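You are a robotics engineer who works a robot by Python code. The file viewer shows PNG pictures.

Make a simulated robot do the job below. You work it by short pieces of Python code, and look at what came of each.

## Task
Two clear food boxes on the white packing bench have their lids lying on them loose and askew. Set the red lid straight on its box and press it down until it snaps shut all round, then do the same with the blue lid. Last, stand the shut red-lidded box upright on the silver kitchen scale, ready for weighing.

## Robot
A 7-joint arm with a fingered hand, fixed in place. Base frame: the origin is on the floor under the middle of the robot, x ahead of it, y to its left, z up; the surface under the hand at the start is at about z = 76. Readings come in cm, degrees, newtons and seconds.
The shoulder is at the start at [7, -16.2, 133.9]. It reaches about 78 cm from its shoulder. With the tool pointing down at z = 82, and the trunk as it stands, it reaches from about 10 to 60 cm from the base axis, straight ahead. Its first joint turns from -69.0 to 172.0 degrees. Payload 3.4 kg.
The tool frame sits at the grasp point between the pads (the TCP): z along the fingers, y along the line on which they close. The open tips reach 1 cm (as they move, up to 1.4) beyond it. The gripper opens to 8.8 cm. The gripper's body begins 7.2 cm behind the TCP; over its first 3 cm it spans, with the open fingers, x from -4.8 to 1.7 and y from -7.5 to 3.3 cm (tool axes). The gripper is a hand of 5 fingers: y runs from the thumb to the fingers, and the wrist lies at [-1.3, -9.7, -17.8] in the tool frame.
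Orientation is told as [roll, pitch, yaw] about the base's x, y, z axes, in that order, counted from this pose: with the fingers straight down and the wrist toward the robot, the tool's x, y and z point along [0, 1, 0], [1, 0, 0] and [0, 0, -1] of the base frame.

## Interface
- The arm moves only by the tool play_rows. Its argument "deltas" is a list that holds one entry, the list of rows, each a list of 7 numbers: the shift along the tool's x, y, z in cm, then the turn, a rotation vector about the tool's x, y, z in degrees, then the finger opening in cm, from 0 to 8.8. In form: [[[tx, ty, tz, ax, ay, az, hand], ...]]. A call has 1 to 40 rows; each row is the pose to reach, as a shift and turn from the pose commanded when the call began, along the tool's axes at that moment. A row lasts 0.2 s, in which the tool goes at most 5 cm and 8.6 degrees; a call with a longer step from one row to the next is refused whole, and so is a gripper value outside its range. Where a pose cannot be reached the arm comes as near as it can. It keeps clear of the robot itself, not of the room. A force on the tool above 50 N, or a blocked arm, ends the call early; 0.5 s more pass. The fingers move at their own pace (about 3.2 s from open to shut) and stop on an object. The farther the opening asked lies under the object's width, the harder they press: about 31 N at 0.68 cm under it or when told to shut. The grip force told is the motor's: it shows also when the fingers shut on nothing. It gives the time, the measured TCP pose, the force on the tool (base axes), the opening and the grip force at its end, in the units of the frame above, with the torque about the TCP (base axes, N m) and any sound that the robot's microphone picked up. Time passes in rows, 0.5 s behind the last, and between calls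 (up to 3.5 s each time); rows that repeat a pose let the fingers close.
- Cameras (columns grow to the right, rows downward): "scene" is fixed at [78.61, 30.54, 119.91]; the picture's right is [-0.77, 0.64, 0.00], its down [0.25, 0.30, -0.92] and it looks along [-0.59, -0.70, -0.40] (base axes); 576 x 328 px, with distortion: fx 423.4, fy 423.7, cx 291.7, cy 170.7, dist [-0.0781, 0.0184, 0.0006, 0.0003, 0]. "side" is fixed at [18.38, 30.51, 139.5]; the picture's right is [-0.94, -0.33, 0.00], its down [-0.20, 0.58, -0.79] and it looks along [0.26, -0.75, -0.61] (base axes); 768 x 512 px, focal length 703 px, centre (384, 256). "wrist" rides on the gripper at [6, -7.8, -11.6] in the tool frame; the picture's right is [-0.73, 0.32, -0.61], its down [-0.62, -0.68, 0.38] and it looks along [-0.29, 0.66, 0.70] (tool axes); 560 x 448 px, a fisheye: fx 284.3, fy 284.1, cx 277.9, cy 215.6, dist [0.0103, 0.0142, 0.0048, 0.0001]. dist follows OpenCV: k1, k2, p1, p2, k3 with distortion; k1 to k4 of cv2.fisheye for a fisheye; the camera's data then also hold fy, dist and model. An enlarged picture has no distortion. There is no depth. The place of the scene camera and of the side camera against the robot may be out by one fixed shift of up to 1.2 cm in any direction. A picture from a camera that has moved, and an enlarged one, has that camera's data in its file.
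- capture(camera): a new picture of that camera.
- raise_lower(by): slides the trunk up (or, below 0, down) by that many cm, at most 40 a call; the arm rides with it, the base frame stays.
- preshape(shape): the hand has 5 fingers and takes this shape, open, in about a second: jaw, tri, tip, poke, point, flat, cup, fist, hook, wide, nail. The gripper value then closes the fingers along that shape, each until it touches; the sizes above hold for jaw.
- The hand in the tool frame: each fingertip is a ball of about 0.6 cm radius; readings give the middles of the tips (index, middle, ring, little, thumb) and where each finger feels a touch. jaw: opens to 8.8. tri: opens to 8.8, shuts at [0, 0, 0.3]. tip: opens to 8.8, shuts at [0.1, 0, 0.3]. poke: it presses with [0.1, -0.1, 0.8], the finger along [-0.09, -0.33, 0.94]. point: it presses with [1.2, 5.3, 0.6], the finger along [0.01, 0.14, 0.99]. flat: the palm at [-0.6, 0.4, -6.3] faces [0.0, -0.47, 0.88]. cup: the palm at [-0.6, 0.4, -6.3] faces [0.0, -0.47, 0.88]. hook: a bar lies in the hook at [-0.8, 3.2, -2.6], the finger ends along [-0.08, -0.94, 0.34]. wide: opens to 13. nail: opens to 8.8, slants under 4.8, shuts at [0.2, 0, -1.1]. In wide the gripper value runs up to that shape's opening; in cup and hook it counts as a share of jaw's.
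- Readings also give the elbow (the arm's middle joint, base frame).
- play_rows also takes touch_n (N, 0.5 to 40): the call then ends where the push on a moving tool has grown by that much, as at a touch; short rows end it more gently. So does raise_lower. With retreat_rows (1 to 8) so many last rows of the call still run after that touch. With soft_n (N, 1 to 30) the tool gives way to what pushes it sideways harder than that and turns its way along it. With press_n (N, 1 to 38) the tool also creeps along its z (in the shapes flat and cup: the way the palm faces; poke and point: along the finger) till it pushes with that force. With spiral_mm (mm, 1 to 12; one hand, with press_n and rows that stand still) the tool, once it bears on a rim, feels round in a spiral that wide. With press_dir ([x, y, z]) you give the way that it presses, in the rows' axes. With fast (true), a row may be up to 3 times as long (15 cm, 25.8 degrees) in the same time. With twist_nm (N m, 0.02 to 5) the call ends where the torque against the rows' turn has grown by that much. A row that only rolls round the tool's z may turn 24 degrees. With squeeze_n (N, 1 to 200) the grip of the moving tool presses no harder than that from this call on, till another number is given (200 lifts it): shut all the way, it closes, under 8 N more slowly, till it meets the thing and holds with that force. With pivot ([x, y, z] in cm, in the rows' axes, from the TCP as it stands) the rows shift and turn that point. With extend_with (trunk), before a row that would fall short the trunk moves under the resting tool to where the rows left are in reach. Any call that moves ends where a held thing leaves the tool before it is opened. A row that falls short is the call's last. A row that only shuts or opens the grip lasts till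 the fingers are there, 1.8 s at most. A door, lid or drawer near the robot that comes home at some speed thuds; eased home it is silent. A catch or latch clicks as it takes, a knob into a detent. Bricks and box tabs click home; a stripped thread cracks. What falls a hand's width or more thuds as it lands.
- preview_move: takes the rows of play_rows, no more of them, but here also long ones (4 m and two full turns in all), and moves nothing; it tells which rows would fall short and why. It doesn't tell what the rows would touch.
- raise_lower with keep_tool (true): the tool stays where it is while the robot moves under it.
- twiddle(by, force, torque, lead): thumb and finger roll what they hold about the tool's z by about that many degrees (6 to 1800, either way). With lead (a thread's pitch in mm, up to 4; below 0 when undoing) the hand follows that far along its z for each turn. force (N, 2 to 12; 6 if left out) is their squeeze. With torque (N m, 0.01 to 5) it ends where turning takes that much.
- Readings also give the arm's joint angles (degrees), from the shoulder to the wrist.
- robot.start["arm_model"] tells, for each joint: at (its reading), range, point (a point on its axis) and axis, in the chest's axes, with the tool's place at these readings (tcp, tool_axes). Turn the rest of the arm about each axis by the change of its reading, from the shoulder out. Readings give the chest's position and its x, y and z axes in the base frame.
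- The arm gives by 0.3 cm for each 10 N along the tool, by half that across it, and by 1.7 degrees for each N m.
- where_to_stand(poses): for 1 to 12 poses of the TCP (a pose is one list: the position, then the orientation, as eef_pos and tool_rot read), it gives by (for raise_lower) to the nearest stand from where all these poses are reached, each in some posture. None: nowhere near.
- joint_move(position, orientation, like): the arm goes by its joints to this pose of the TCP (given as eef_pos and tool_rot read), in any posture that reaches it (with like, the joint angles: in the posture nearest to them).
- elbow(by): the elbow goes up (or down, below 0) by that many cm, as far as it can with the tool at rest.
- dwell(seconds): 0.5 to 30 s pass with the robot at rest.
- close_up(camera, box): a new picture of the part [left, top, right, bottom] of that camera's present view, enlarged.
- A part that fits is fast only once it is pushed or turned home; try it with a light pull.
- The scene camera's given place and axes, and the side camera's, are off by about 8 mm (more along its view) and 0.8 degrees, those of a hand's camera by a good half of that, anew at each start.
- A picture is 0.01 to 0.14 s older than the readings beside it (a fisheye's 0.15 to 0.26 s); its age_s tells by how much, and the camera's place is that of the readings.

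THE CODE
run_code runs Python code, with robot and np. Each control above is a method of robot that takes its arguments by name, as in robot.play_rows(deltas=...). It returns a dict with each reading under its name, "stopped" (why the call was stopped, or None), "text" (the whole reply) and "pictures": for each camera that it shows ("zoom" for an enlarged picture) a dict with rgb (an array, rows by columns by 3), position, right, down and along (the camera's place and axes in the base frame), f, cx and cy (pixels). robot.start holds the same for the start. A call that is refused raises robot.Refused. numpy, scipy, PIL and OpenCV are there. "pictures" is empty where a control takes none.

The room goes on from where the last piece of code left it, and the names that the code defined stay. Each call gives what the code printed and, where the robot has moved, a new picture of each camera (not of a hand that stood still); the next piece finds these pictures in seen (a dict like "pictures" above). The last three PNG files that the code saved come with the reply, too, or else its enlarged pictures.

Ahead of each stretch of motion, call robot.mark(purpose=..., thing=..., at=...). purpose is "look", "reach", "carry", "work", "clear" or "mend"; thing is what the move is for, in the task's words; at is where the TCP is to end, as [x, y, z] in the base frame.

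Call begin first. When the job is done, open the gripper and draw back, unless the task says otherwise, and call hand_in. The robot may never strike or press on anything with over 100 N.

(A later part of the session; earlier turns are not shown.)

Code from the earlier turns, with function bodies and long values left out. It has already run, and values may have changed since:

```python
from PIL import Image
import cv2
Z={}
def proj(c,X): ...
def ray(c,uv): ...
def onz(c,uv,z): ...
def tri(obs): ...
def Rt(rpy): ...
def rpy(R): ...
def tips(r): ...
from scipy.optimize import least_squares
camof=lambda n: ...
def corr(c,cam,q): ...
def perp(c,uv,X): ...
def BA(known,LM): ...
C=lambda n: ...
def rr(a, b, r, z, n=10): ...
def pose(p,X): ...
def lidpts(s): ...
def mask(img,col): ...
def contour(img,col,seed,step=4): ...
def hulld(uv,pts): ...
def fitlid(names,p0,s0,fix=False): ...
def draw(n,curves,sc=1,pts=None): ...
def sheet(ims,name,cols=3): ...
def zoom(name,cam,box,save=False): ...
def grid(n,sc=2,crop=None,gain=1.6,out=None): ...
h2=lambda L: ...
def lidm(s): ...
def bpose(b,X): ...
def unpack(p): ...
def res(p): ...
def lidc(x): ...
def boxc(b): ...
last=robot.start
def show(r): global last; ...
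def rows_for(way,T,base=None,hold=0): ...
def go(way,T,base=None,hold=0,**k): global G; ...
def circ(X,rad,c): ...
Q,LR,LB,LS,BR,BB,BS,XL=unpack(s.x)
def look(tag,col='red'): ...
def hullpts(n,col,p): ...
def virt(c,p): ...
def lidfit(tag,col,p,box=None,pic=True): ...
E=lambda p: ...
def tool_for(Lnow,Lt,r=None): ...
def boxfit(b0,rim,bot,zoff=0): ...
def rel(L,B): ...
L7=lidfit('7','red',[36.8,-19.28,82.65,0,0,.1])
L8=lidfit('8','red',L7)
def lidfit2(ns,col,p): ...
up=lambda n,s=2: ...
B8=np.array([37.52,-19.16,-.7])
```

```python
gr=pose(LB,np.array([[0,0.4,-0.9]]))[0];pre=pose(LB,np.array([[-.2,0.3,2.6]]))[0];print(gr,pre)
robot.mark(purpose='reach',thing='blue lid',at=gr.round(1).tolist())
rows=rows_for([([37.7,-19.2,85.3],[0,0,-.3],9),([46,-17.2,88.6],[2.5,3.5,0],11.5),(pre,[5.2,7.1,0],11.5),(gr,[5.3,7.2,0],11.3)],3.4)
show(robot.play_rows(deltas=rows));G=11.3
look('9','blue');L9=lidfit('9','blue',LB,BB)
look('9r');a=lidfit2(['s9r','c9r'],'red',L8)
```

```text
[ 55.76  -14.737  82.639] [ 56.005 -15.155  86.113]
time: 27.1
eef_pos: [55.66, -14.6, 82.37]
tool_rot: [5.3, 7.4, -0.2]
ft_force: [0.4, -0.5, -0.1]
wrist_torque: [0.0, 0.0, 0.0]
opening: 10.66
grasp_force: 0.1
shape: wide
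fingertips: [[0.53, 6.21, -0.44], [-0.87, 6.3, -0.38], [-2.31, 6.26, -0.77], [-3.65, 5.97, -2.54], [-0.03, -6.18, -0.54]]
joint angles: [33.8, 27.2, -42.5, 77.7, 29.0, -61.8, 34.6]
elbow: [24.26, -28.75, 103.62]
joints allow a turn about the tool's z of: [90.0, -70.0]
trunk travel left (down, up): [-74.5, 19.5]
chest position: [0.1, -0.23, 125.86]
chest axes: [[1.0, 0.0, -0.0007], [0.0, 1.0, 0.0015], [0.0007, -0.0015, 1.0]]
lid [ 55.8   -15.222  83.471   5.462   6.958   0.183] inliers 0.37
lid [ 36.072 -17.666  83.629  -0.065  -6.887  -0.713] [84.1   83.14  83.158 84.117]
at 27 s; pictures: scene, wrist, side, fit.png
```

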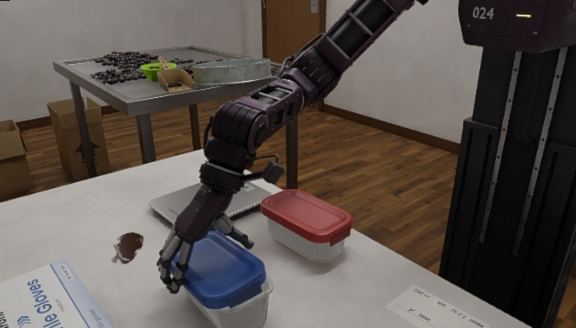

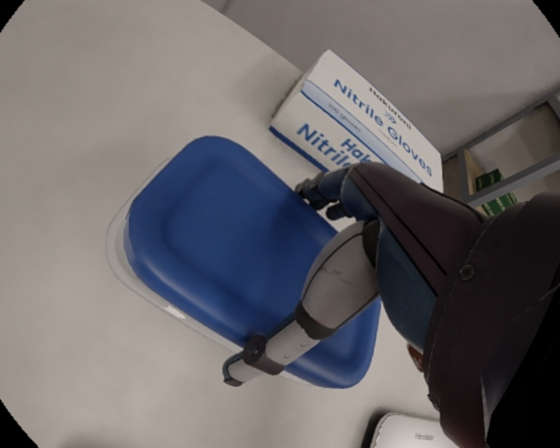

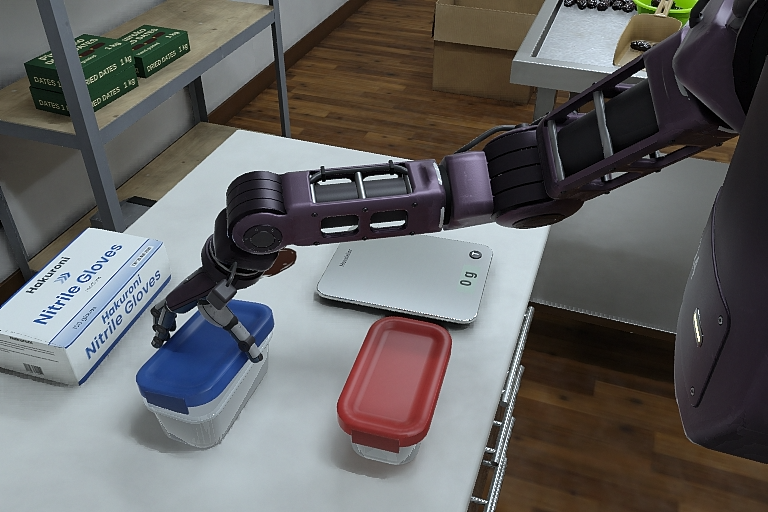

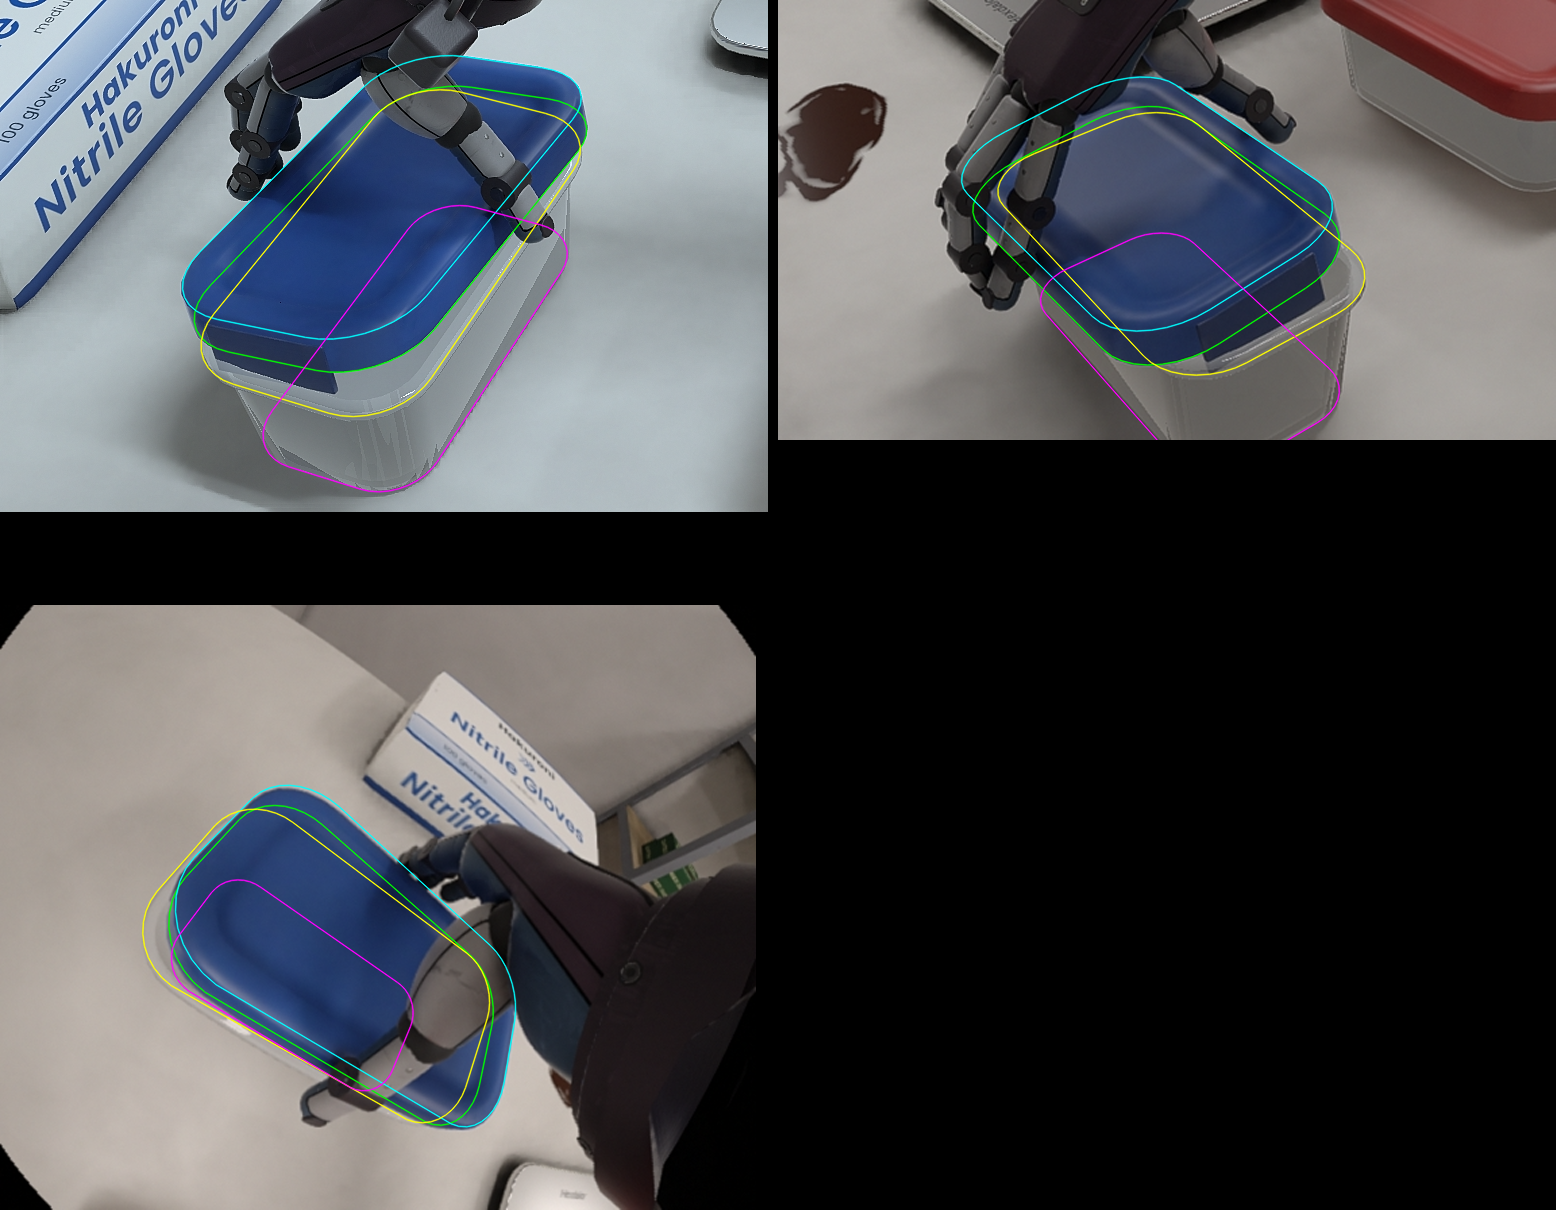

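```python
zoom('s9r','side',[310,300,480,475]);zoom('c9r','scene',[245,175,370,275])
a=lidfit2(['s9r','c9r'],'red',[34.9,-18.2,82.7,0,0,0]);LRed=lidfit2(['s9r','c9r'],'red',a)
sheet([draw(n,lidc(LRed)+boxc(LRed[[0,1,5]])[1:],sc=1.3) for n in ['s9r','c9r']],'fit.png',2)
```

```text
lid [ 34.765 -18.88   82.689  -0.167   0.564   3.869] [82.628 82.706 82.751 82.672]
lid [ 34.765 -18.88   82.689  -0.167   0.564   3.869] [82.628 82.706 82.751 82.672]
at 27 s; pictures: fit.png
```

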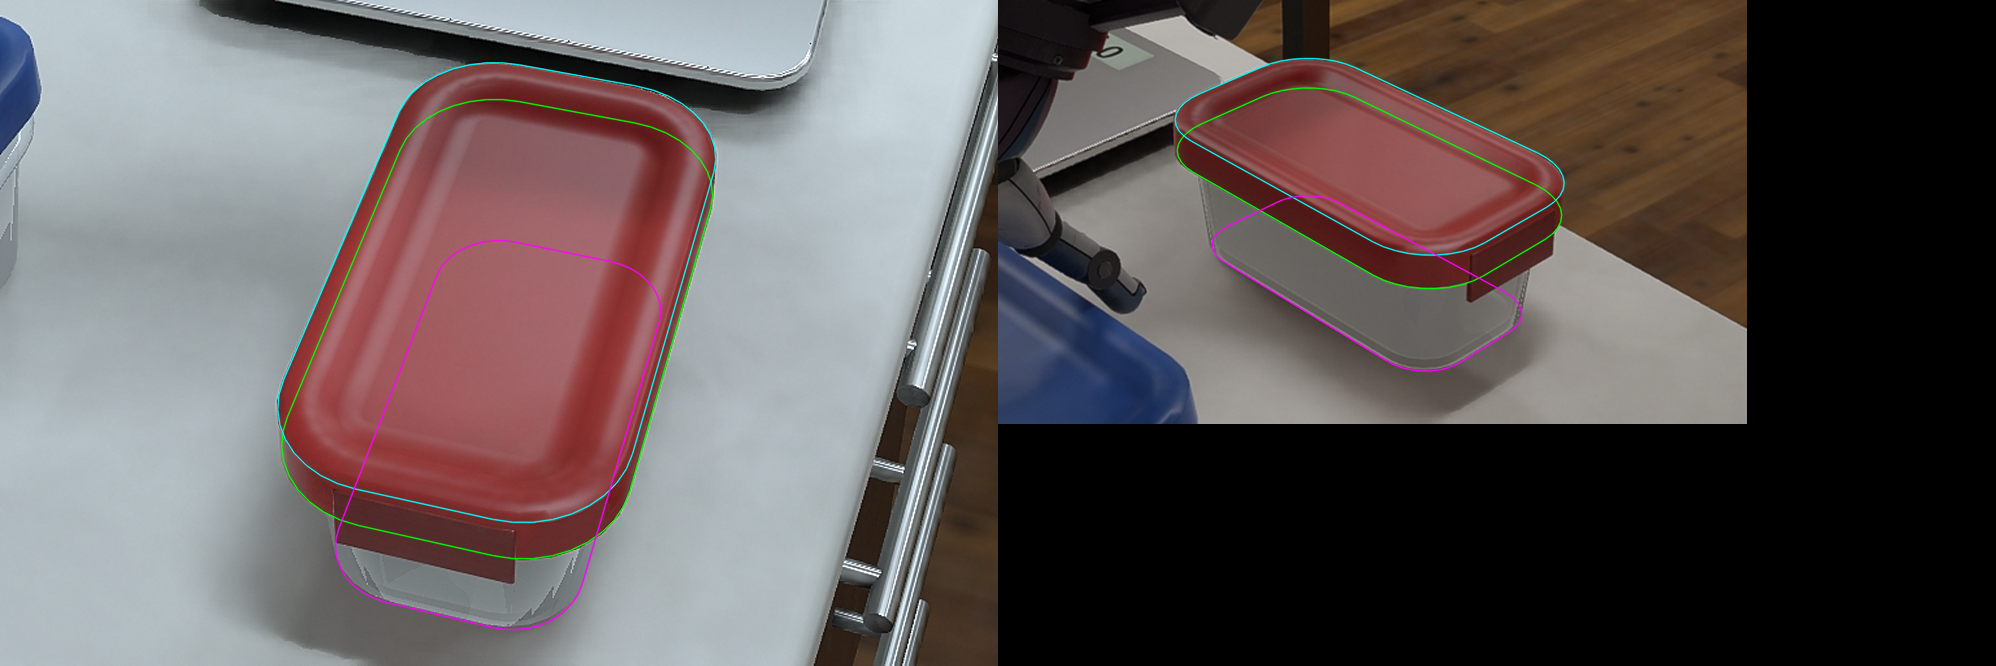

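```python
robot.mark(purpose='reach',thing='blue lid',at=[55.7,-14.7,82.8])
rows=rows_for([([55.68,-14.68,82.75],[5.3,7.3,0],10.7)],.4)[0]
rows+= [rows[-1][:6]+[8.5]]*3
show(robot.play_rows(deltas=[rows],squeeze_n=6));G=8.5
look('10','blue');L10=lidfit('10','blue',LB,BB);lidfit2(['s10','c10'],'blue',LB);lidfit2(['s9','c9'],'blue',LB);print(LB,BB)
```

```text
time: 29.3
eef_pos: [55.72, -14.8, 82.8]
tool_rot: [5.2, 7.2, 0.3]
ft_force: [0.8, -0.1, 1.6]
mean force: [0.11, -0.05, 1.63]
wrist_torque: [-0.02, -0.08, -0.02]
opening: 9.51
grasp_force: 6.1
shape: wide
fingertips: [[0.44, 5.55, -0.05], [-0.83, 5.27, 0.1], [-2.32, 5.32, -0.16], [-3.65, 4.67, -1.59], [-0.01, -5.46, -0.05]]
touch: [[0.6, 4.89, -0.83], [-0.94, 4.87, 0.09], [-2.23, 4.79, -0.39], -, [0.02, -4.89, -0.89]]
joint angles: [34.1, 27.5, -42.4, 78.1, 29.7, -62.1, 34.0]
elbow: [24.59, -28.85, 103.62]
joints allow a turn about the tool's z of: [30.0, -70.0]
trunk travel left (down, up): [-74.5, 19.5]
chest position: [0.08, -0.23, 125.86]
chest axes: [[1.0, 0.0, -0.0006], [0.0, 1.0, 0.0015], [0.0006, -0.0015, 1.0]]
lid [ 55.883 -15.286  83.399   5.19    7.46   -0.83 ] inliers 0.47
lid [ 55.863 -15.247  83.444   5.12    7.257  -0.998] [83.611 84.622 83.276 82.265]
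lid [ 55.805 -15.218  83.48    5.378   6.959   0.126] [83.702 84.672 83.258 82.288]
[ 55.87  -15.217  83.492   5.22    7.323   0.017] [ 55.037 -14.051   0.21 ]
at 29 s; pictures: scene, wrist, side, fit.png
```

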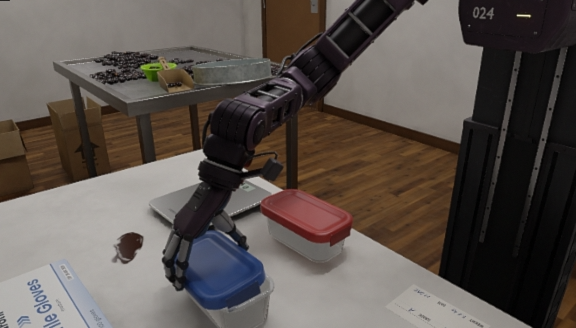

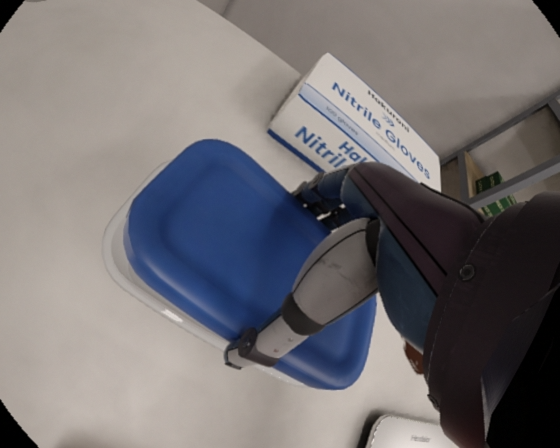

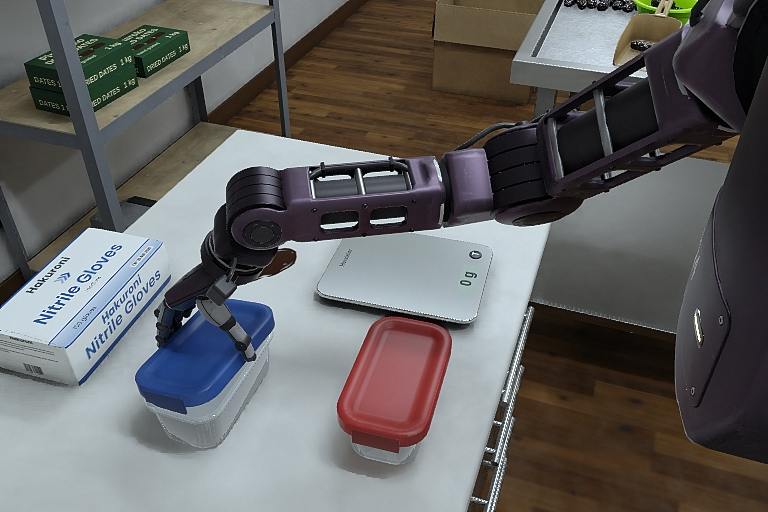

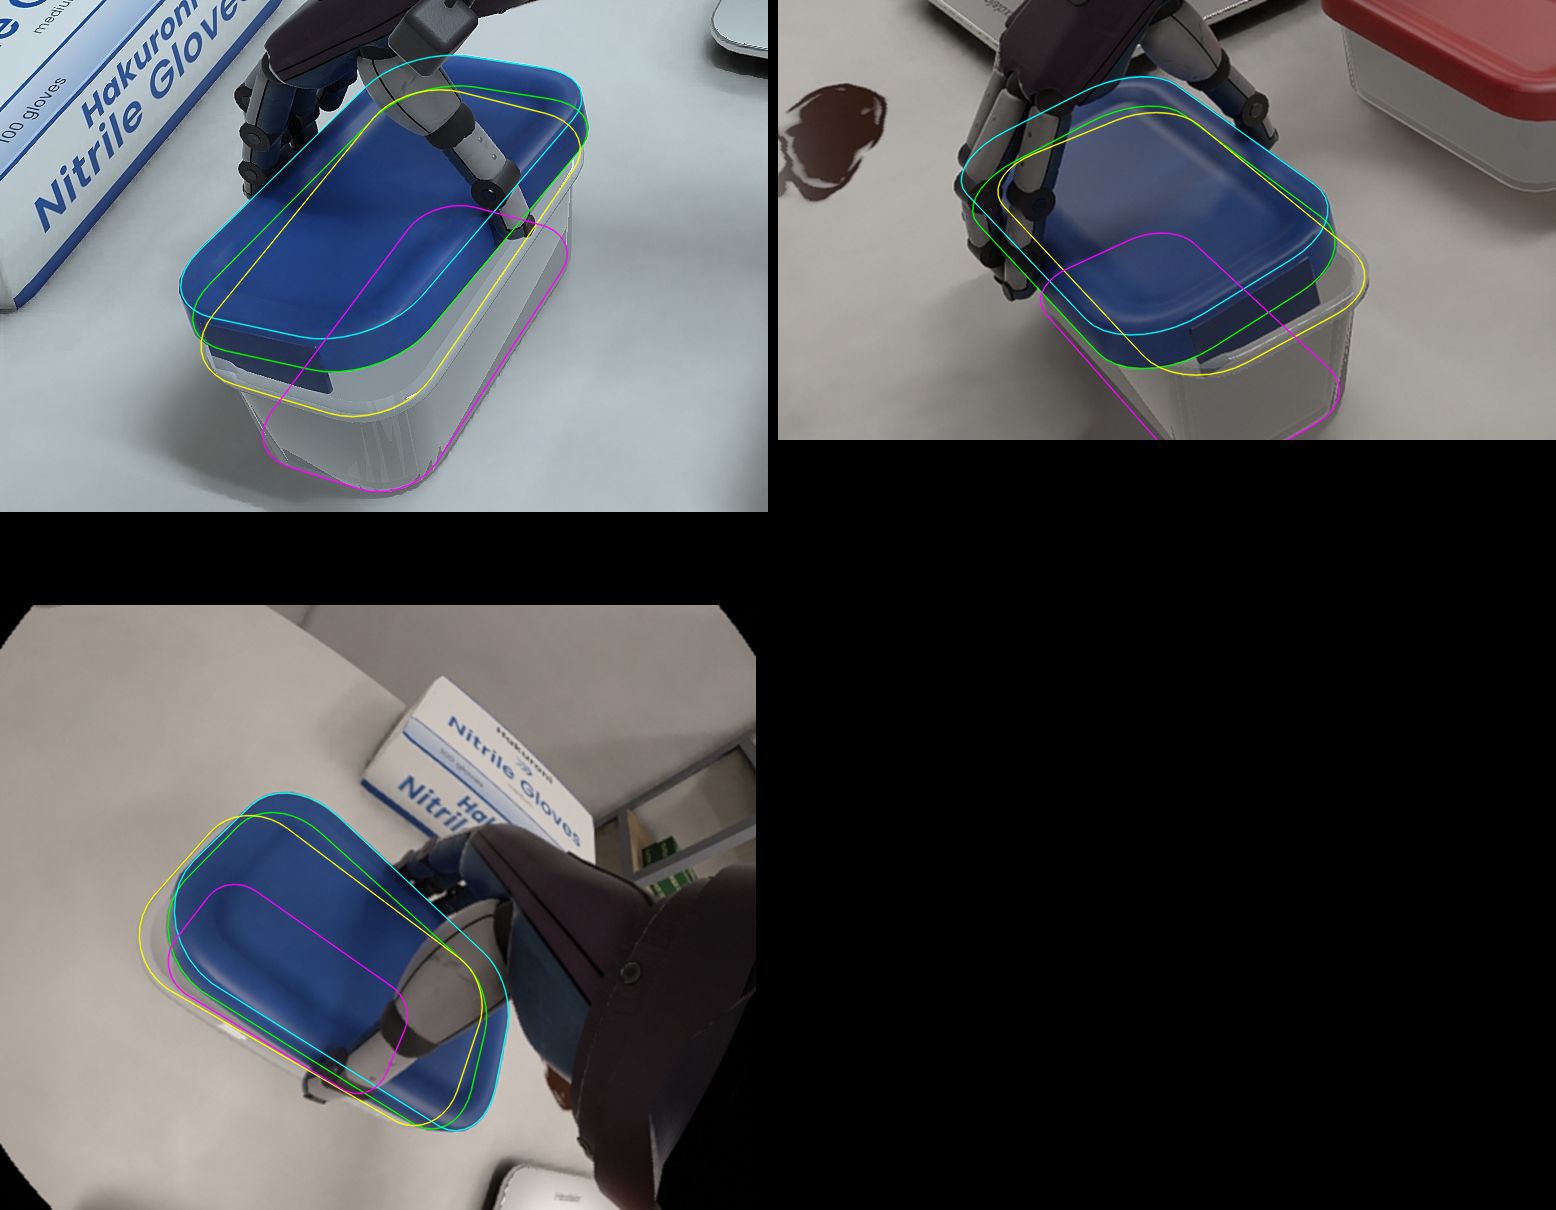

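```python
L10=np.array([55.87,-15.26,83.43,5.15,7.3,-.9])
W=[tool_for(L10,t) for t in ([55.8,-15.17,83.88,4.9,7.2,-.7],[54.83,-13.93,83.86,4.2,6.8,.2],[54.66,-13.8,83.45,2,3.5,.2],[54.55,-13.72,82.92,-.2,.4,.2])]
print(W)
robot.mark(purpose='carry',thing='blue lid',at=W[-1][0].round(1).tolist())
go([(*w,8.5) for w in W],3.0,touch_n=6)
look('11','blue');L11=lidfit('11','blue',[54.55,-13.72,last['eef_pos'][2]+.65,0,0,0],[54.55,-13.72,.2])
```

```text
[(array([ 55.649, -14.713,  83.248]), array([4.948, 7.105, 0.5  ])), (array([ 54.676, -13.484,  83.221]), array([4.24, 6.72, 1.4 ])), (array([ 54.542, -13.379,  82.787]), array([1.971, 3.466, 1.396])), (array([ 54.468, -13.325,  82.236]), array([-0.293,  0.413,  1.395]))]
time: 32.8
eef_pos: [54.48, -13.22, 82.17]
tool_rot: [-0.2, 0.5, 1.3]
ft_force: [-0.5, -0.3, 0.0]
wrist_torque: [-0.02, 0.01, 0.04]
opening: 9.67
grasp_force: 6.0
shape: wide
fingertips: [[0.6, 5.52, -0.06], [-1.01, 5.36, 0.14], [-2.32, 5.32, -0.16], [-3.65, 4.67, -1.59], [0.19, -5.31, -0.01]]
touch: [[0.62, 4.97, -0.81], [-0.9, 4.87, 0.04], [-2.32, 4.94, -0.27], -, [0.09, -4.8, -0.72]]
joint angles: [29.4, 27.1, -44.5, 85.4, 16.1, -61.4, 40.3]
elbow: [22.58, -28.4, 102.0]
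joints allow a turn about the tool's z of: [30.0, -100.0]
trunk travel left (down, up): [-74.5, 19.5]
chest position: [0.1, -0.23, 125.86]
chest axes: [[1.0, 0.0, -0.0007], [0.0, 1.0, 0.0015], [0.0007, -0.0015, 1.0]]
lid [ 54.593 -13.66   82.823   0.549   0.067  -0.472] inliers 0.38
at 33 s; pictures: scene, wrist, side, fit.png
```

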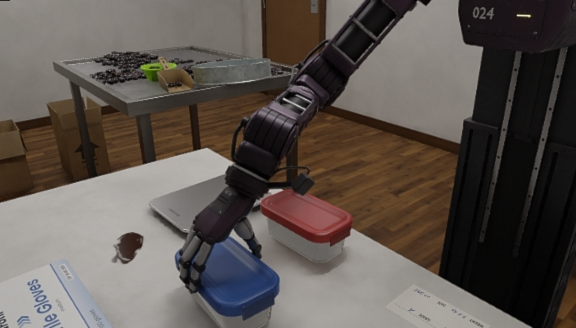

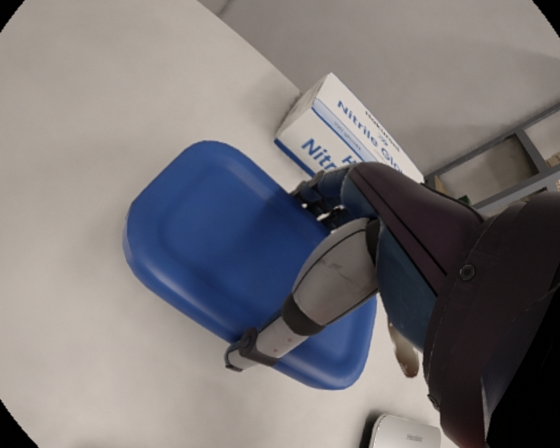

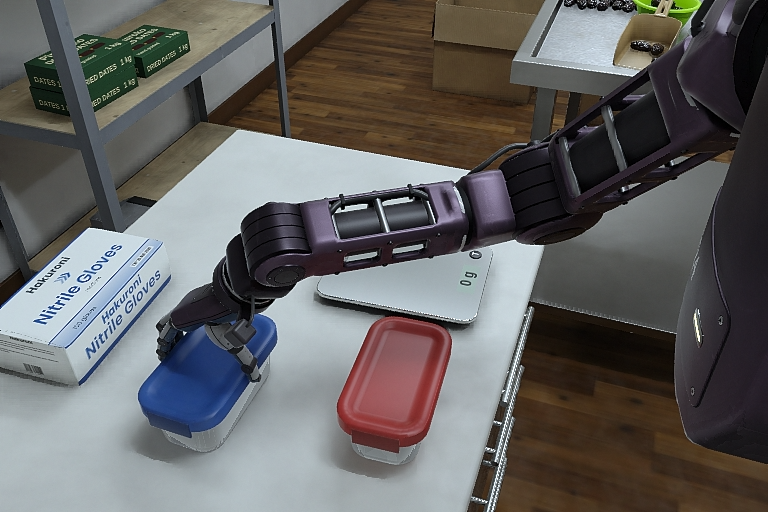

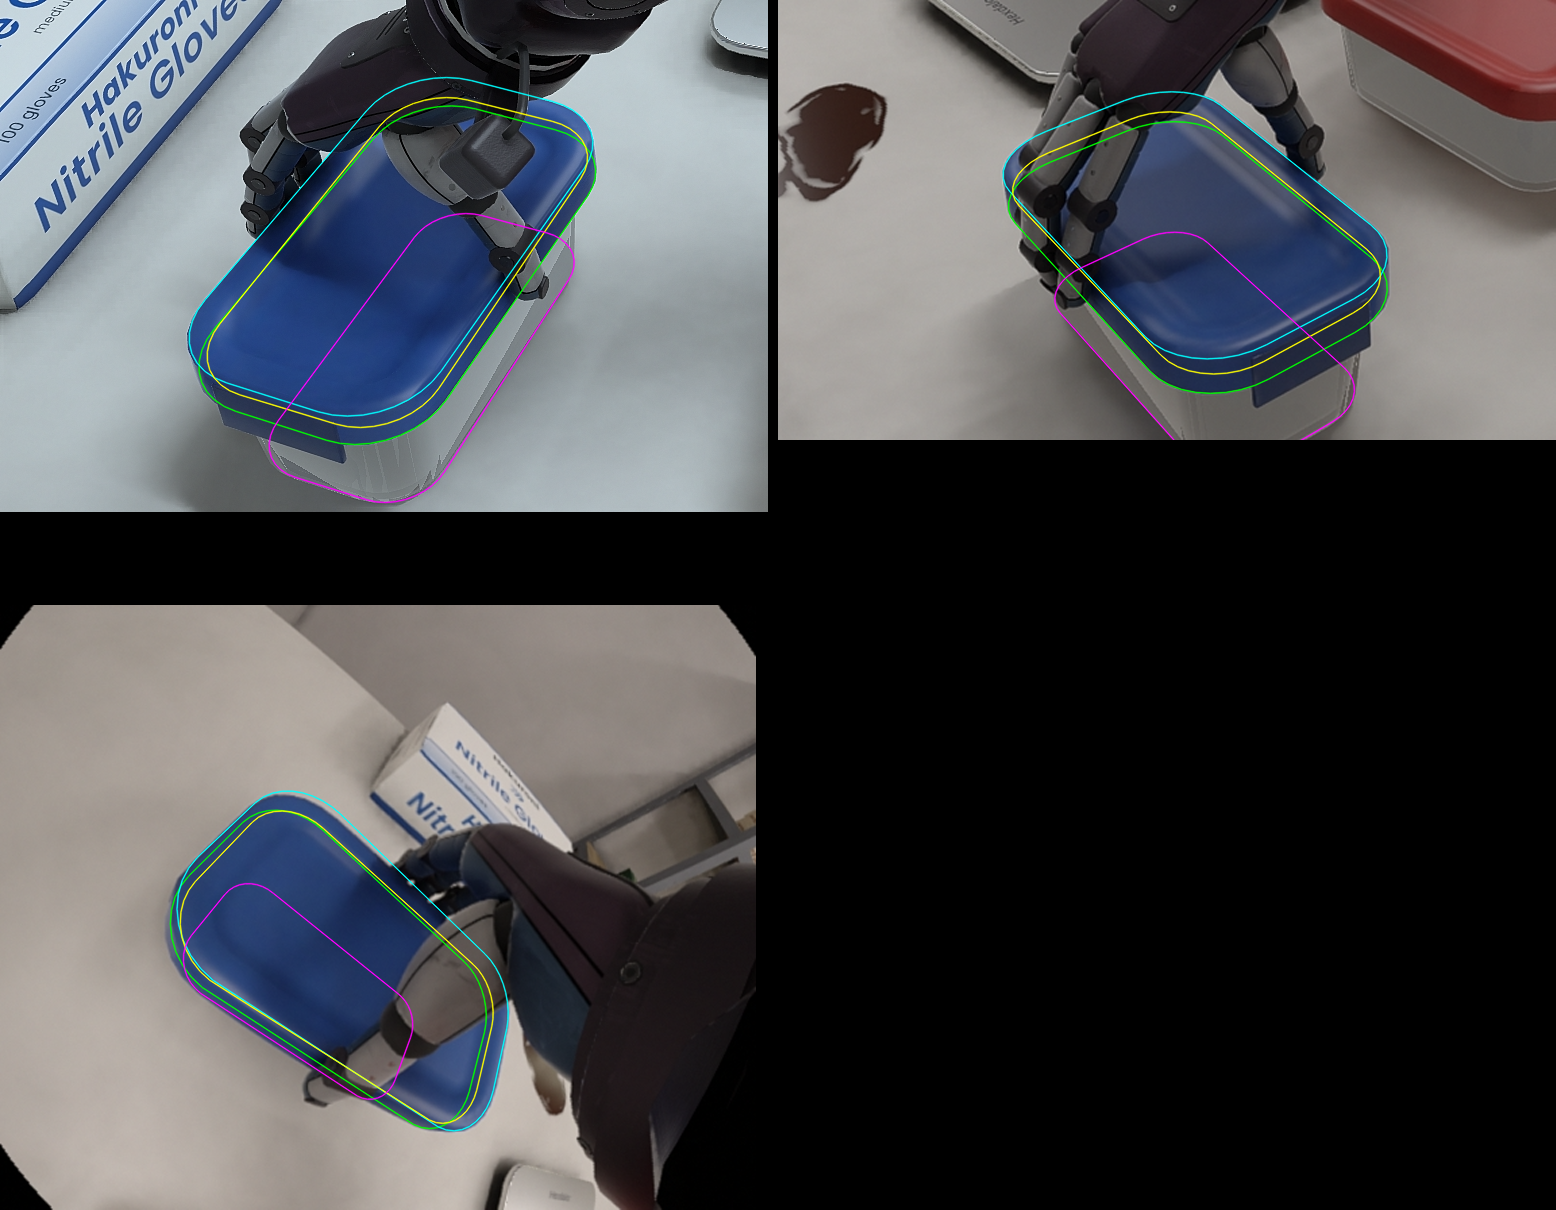

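```python
robot.mark(purpose='reach',thing='blue lid',at=[54.35,-13.45,84.6])
G=10.8
rows=[[0,0,0,0,0,0,10.8]]+rows_for([([54.35,-13.45,84.6],[0,0,0],10.8)],.8)[0]
rows+=[rows[-1][:6]+[5.4]]*2
show(robot.play_rows(deltas=[rows],squeeze_n=200));G=5.4
look('12','blue');L12=lidfit('12','blue',L11);L12=lidfit2(['s12','c12'],'blue',L12)
```

```text
time: 36.5
eef_pos: [54.34, -13.47, 84.56]
tool_rot: [0.2, -0.1, 0.1]
ft_force: [0.1, 0.5, -0.3]
mean force: [0.13, -0.04, -0.24]
wrist_torque: [-0.02, 0.01, 0.03]
opening: 5.34
grasp_force: 0.1
shape: wide
fingertips: [[0.44, 3.13, 0.33], [-0.96, 3.25, 0.26], [-2.33, 3.25, -0.01], [-3.59, 3.48, -0.97], [0.02, -3.29, 0.3]]
joint angles: [29.5, 28.5, -43.2, 90.5, 16.3, -65.6, 41.6]
elbow: [22.58, -29.3, 102.47]
joints allow a turn about the tool's z of: [20.0, -110.0]
trunk travel left (down, up): [-74.5, 19.5]
chest position: [0.09, -0.23, 125.86]
chest axes: [[1.0, 0.0, -0.0006], [0.0, 1.0, 0.0015], [0.0006, -0.0015, 1.0]]
lid [ 54.597 -13.608  82.743   0.049  -0.349  -0.71 ] inliers 0.35
lid [ 54.597 -13.59   82.757  -0.005  -0.359  -0.684] [82.781 82.731 82.732 82.782]
at 36 s; pictures: scene, wrist, side, fit.png
```

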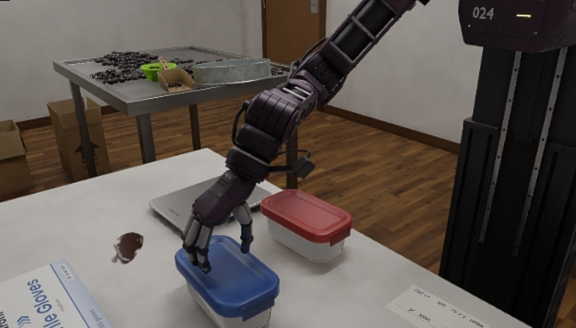

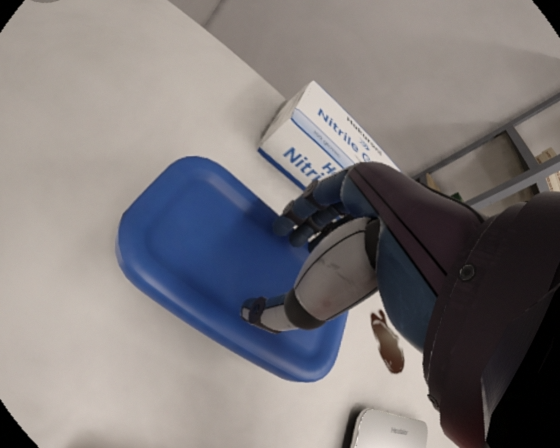

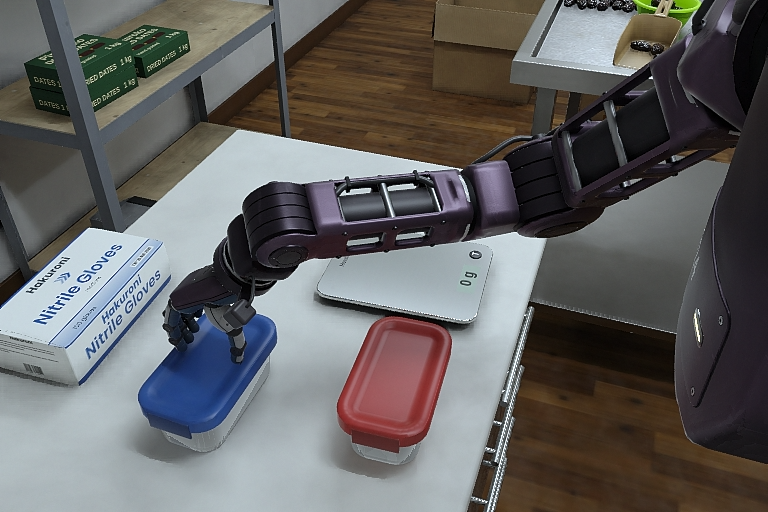

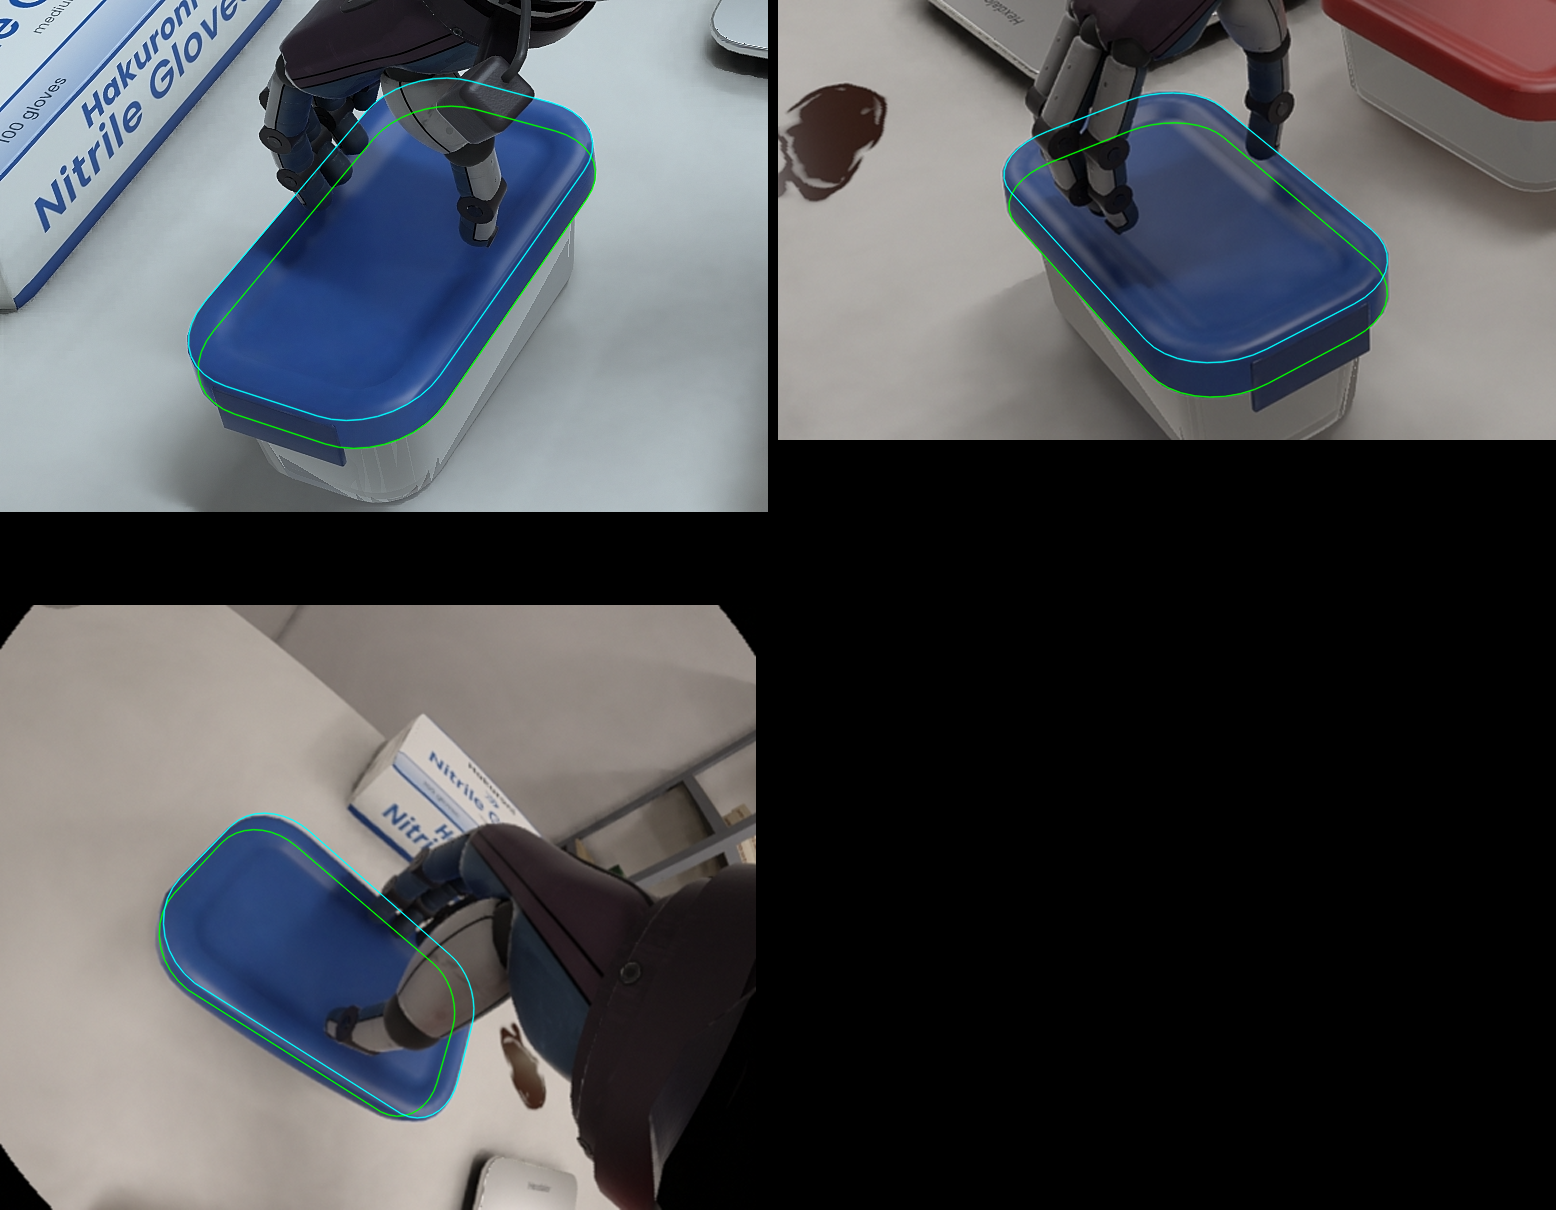

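```python
robot.mark(purpose='work',thing='blue lid',at=[54.35,-13.5,83.3])
go([([54.35,-13.5,83.8],[0,0,0],5.4),([54.35,-13.5,81.5],[0,0,0],5.4)],3.4,touch_n=32)
look('13','blue');L13=lidfit('13','blue',L12);L13=lidfit2(['s13','c13'],'blue',L13)
```

```text
time: 40.1
eef_pos: [54.67, -13.32, 83.65]
tool_rot: [0.6, 1.1, 0.3]
ft_force: [0.0, -1.4, 6.9]
wrist_torque: [0.01, 0.24, 0.04]
opening: 5.61
grasp_force: 0.0
shape: wide
fingertips: [[0.48, 3.31, 0.31], [-0.93, 3.43, 0.38], [-2.33, 3.25, -0.01], [-3.59, 3.48, -0.97], [0.02, -3.29, 0.3]]
touch: [-, -, -, -, [0.28, -3.67, 1.02]]
joint angles: [30.2, 27.2, -43.2, 87.0, 17.5, -64.3, 40.2]
elbow: [23.24, -28.36, 102.37]
joints allow a turn about the tool's z of: [30.0, -100.0]
trunk travel left (down, up): [-74.5, 19.5]
chest position: [-0.06, -0.22, 125.81]
chest axes: [[1.0, 0.0, 0.0005], [0.0, 1.0, 0.0014], [-0.0005, -0.0014, 1.0]]
heard: snap
stopped in row 15: the force on the tool changed by as much as was asked; the commanded pose now lies on the row's line, as far along as the tool got
lid [ 55.013 -13.547  82.577  -0.133  -0.449  -0.946] inliers 0.41
lid [ 55.004 -13.5    82.595  -0.019  -0.499  -0.984] [82.627 82.558 82.563 82.632]
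at 40 s; pictures: scene, wrist, side, fit.png
```

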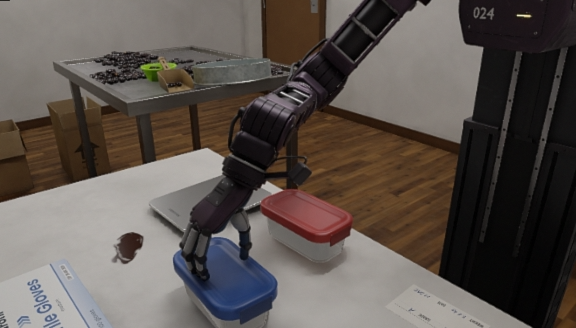

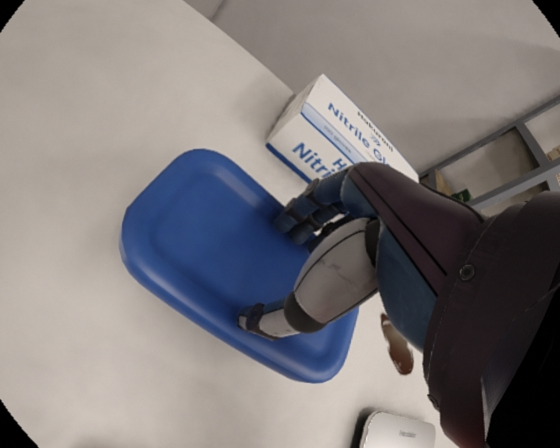

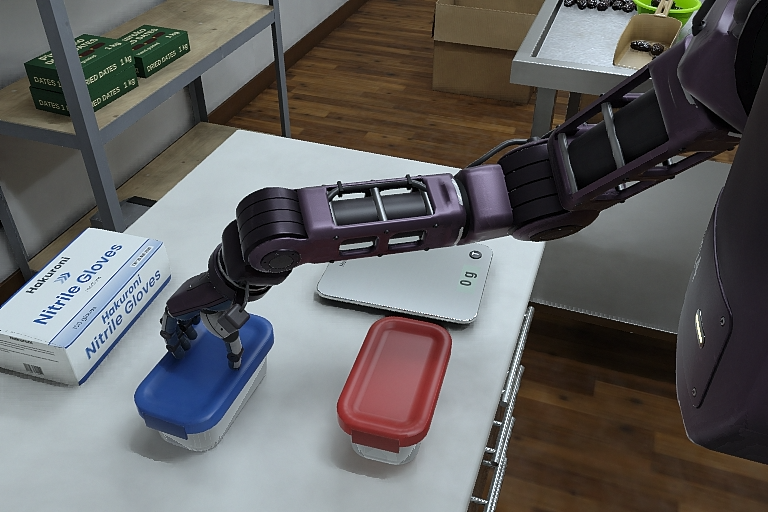

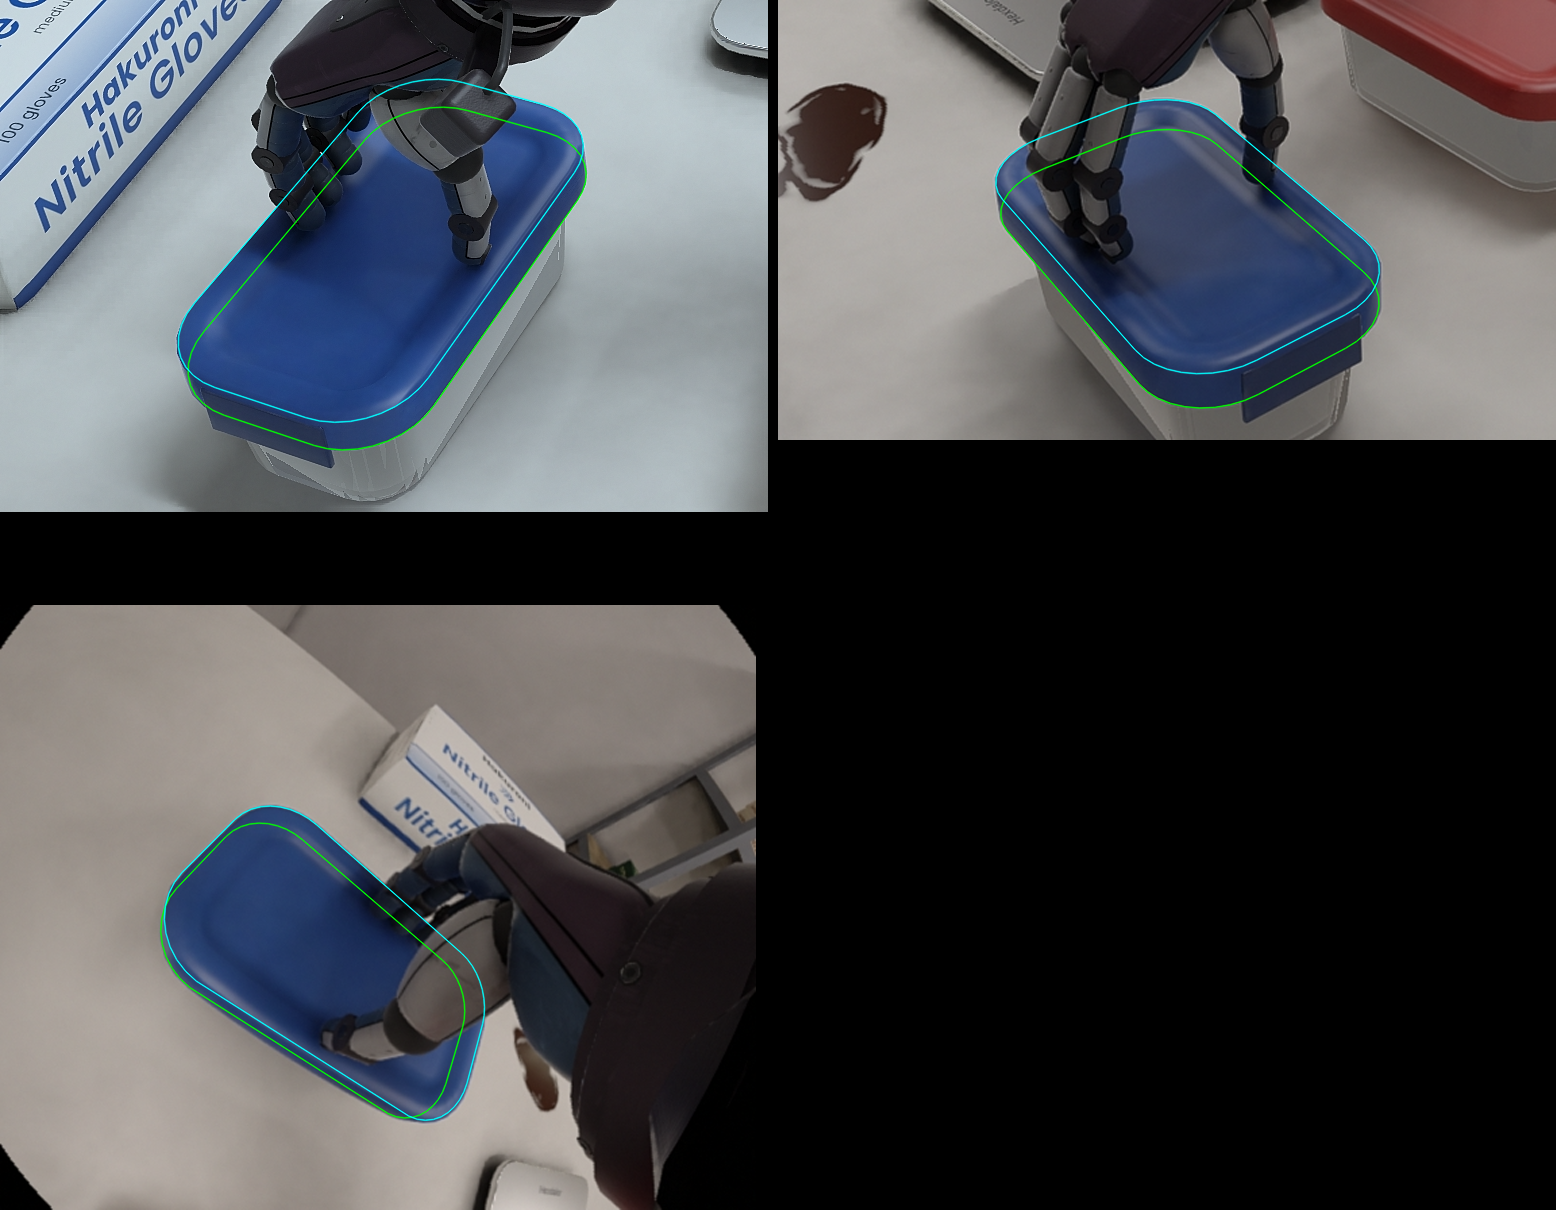

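```python
gr=np.array([LRed[0]-.08,LRed[1]+.3,81.9]);o=[0,0,3.9]
robot.mark(purpose='reach',thing='red-lidded box',at=gr.round(1).tolist())
base=(np.array(last['eef_pos'])-[0.1,0,.25],[.3,.6,.2])
rows=rows_for([([54.5,-13.4,85.6],[0,0,0],5.4),([45,-16,88.5],[0,0,2],5.4),(gr+[.3,0,4.2],o,5.4),(gr,o,5.4)],3.8,base=base)
for i,r_ in enumerate(rows[0]): r_[6]=5.4 if i<4 else 11.6
print(np.array(rows[0])[:,[0,1,2,6]])
show(robot.play_rows(deltas=rows));G=11.6
def lookr(tag,sb=[310,300,480,475],cb=[245,175,370,275]):
    zoom('s'+tag,'side',sb);zoom('c'+tag,'scene',cb);Z['w'+tag]=robot.capture(camera='wrist')['pictures']['wrist']
look('14b','blue');LBlue=lidfit2(['s14b','c14b'],'blue',L13)
lookr('14');L14=lidfit('14','red',LRed)
```

```text
[[ -0.001  -0.001  -0.213   5.4  ]
 [ -0.01   -0.013  -0.862   5.4  ]
 [ -0.042  -0.057  -1.811   5.4  ]
 [ -0.117  -0.211  -2.521   5.4  ]
 [ -0.342  -0.963  -3.196  11.6  ]
 [ -0.759  -2.495  -3.87   11.6  ]
 [ -1.343  -4.715  -4.456  11.6  ]
 [ -2.011  -7.287  -4.865  11.6  ]
 [ -2.632  -9.675  -5.013  11.6  ]
 [ -3.271 -12.118  -4.876  11.6  ]
 [ -3.973 -14.813  -4.503  11.6  ]
 [ -4.59  -17.203  -3.953  11.6  ]
 [ -5.008 -18.867  -3.295  11.6  ]
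 [ -5.175 -19.604  -2.604  11.6  ]
 [ -5.189 -19.754  -1.618  11.6  ]
 [ -5.196 -19.839  -0.323  11.6  ]
 [ -5.199 -19.876   0.771  11.6  ]
 [ -5.2   -19.886   1.454  11.6  ]
 [ -5.2   -19.887   1.681  11.6  ]]
time: 44.4
eef_pos: [34.8, -18.64, 81.87]
tool_rot: [0.6, 0.2, 3.8]
ft_force: [0.5, 0.4, -0.5]
wrist_torque: [0.0, -0.01, -0.03]
opening: 11.61
grasp_force: 0.1
shape: wide
fingertips: [[0.52, 6.28, -0.59], [-0.91, 6.42, -0.5], [-2.28, 6.42, -0.81], [-3.7, 5.98, -2.53], [0.02, -6.39, -0.65]]
joint angles: [-5.2, 50.6, -38.1, 123.8, 4.2, -59.8, 55.2]
elbow: [7.32, -38.93, 104.73]
joints allow a turn about the tool's z of: [50.0, -280.0]
trunk travel left (down, up): [-74.5, 19.5]
chest position: [-0.09, -0.24, 125.9]
chest axes: [[1.0, 0.0, 0.0002], [0.0, 1.0, 0.0018], [-0.0002, -0.0018, 1.0]]
lid [ 55.008 -13.52   82.645  -0.081  -0.374  -1.081] [82.66  82.608 82.63  82.682]
lid [ 34.751 -18.846  82.656   0.305   0.597   3.746] inliers 0.36
at 44 s; pictures: scene, wrist, side, fit.png
```

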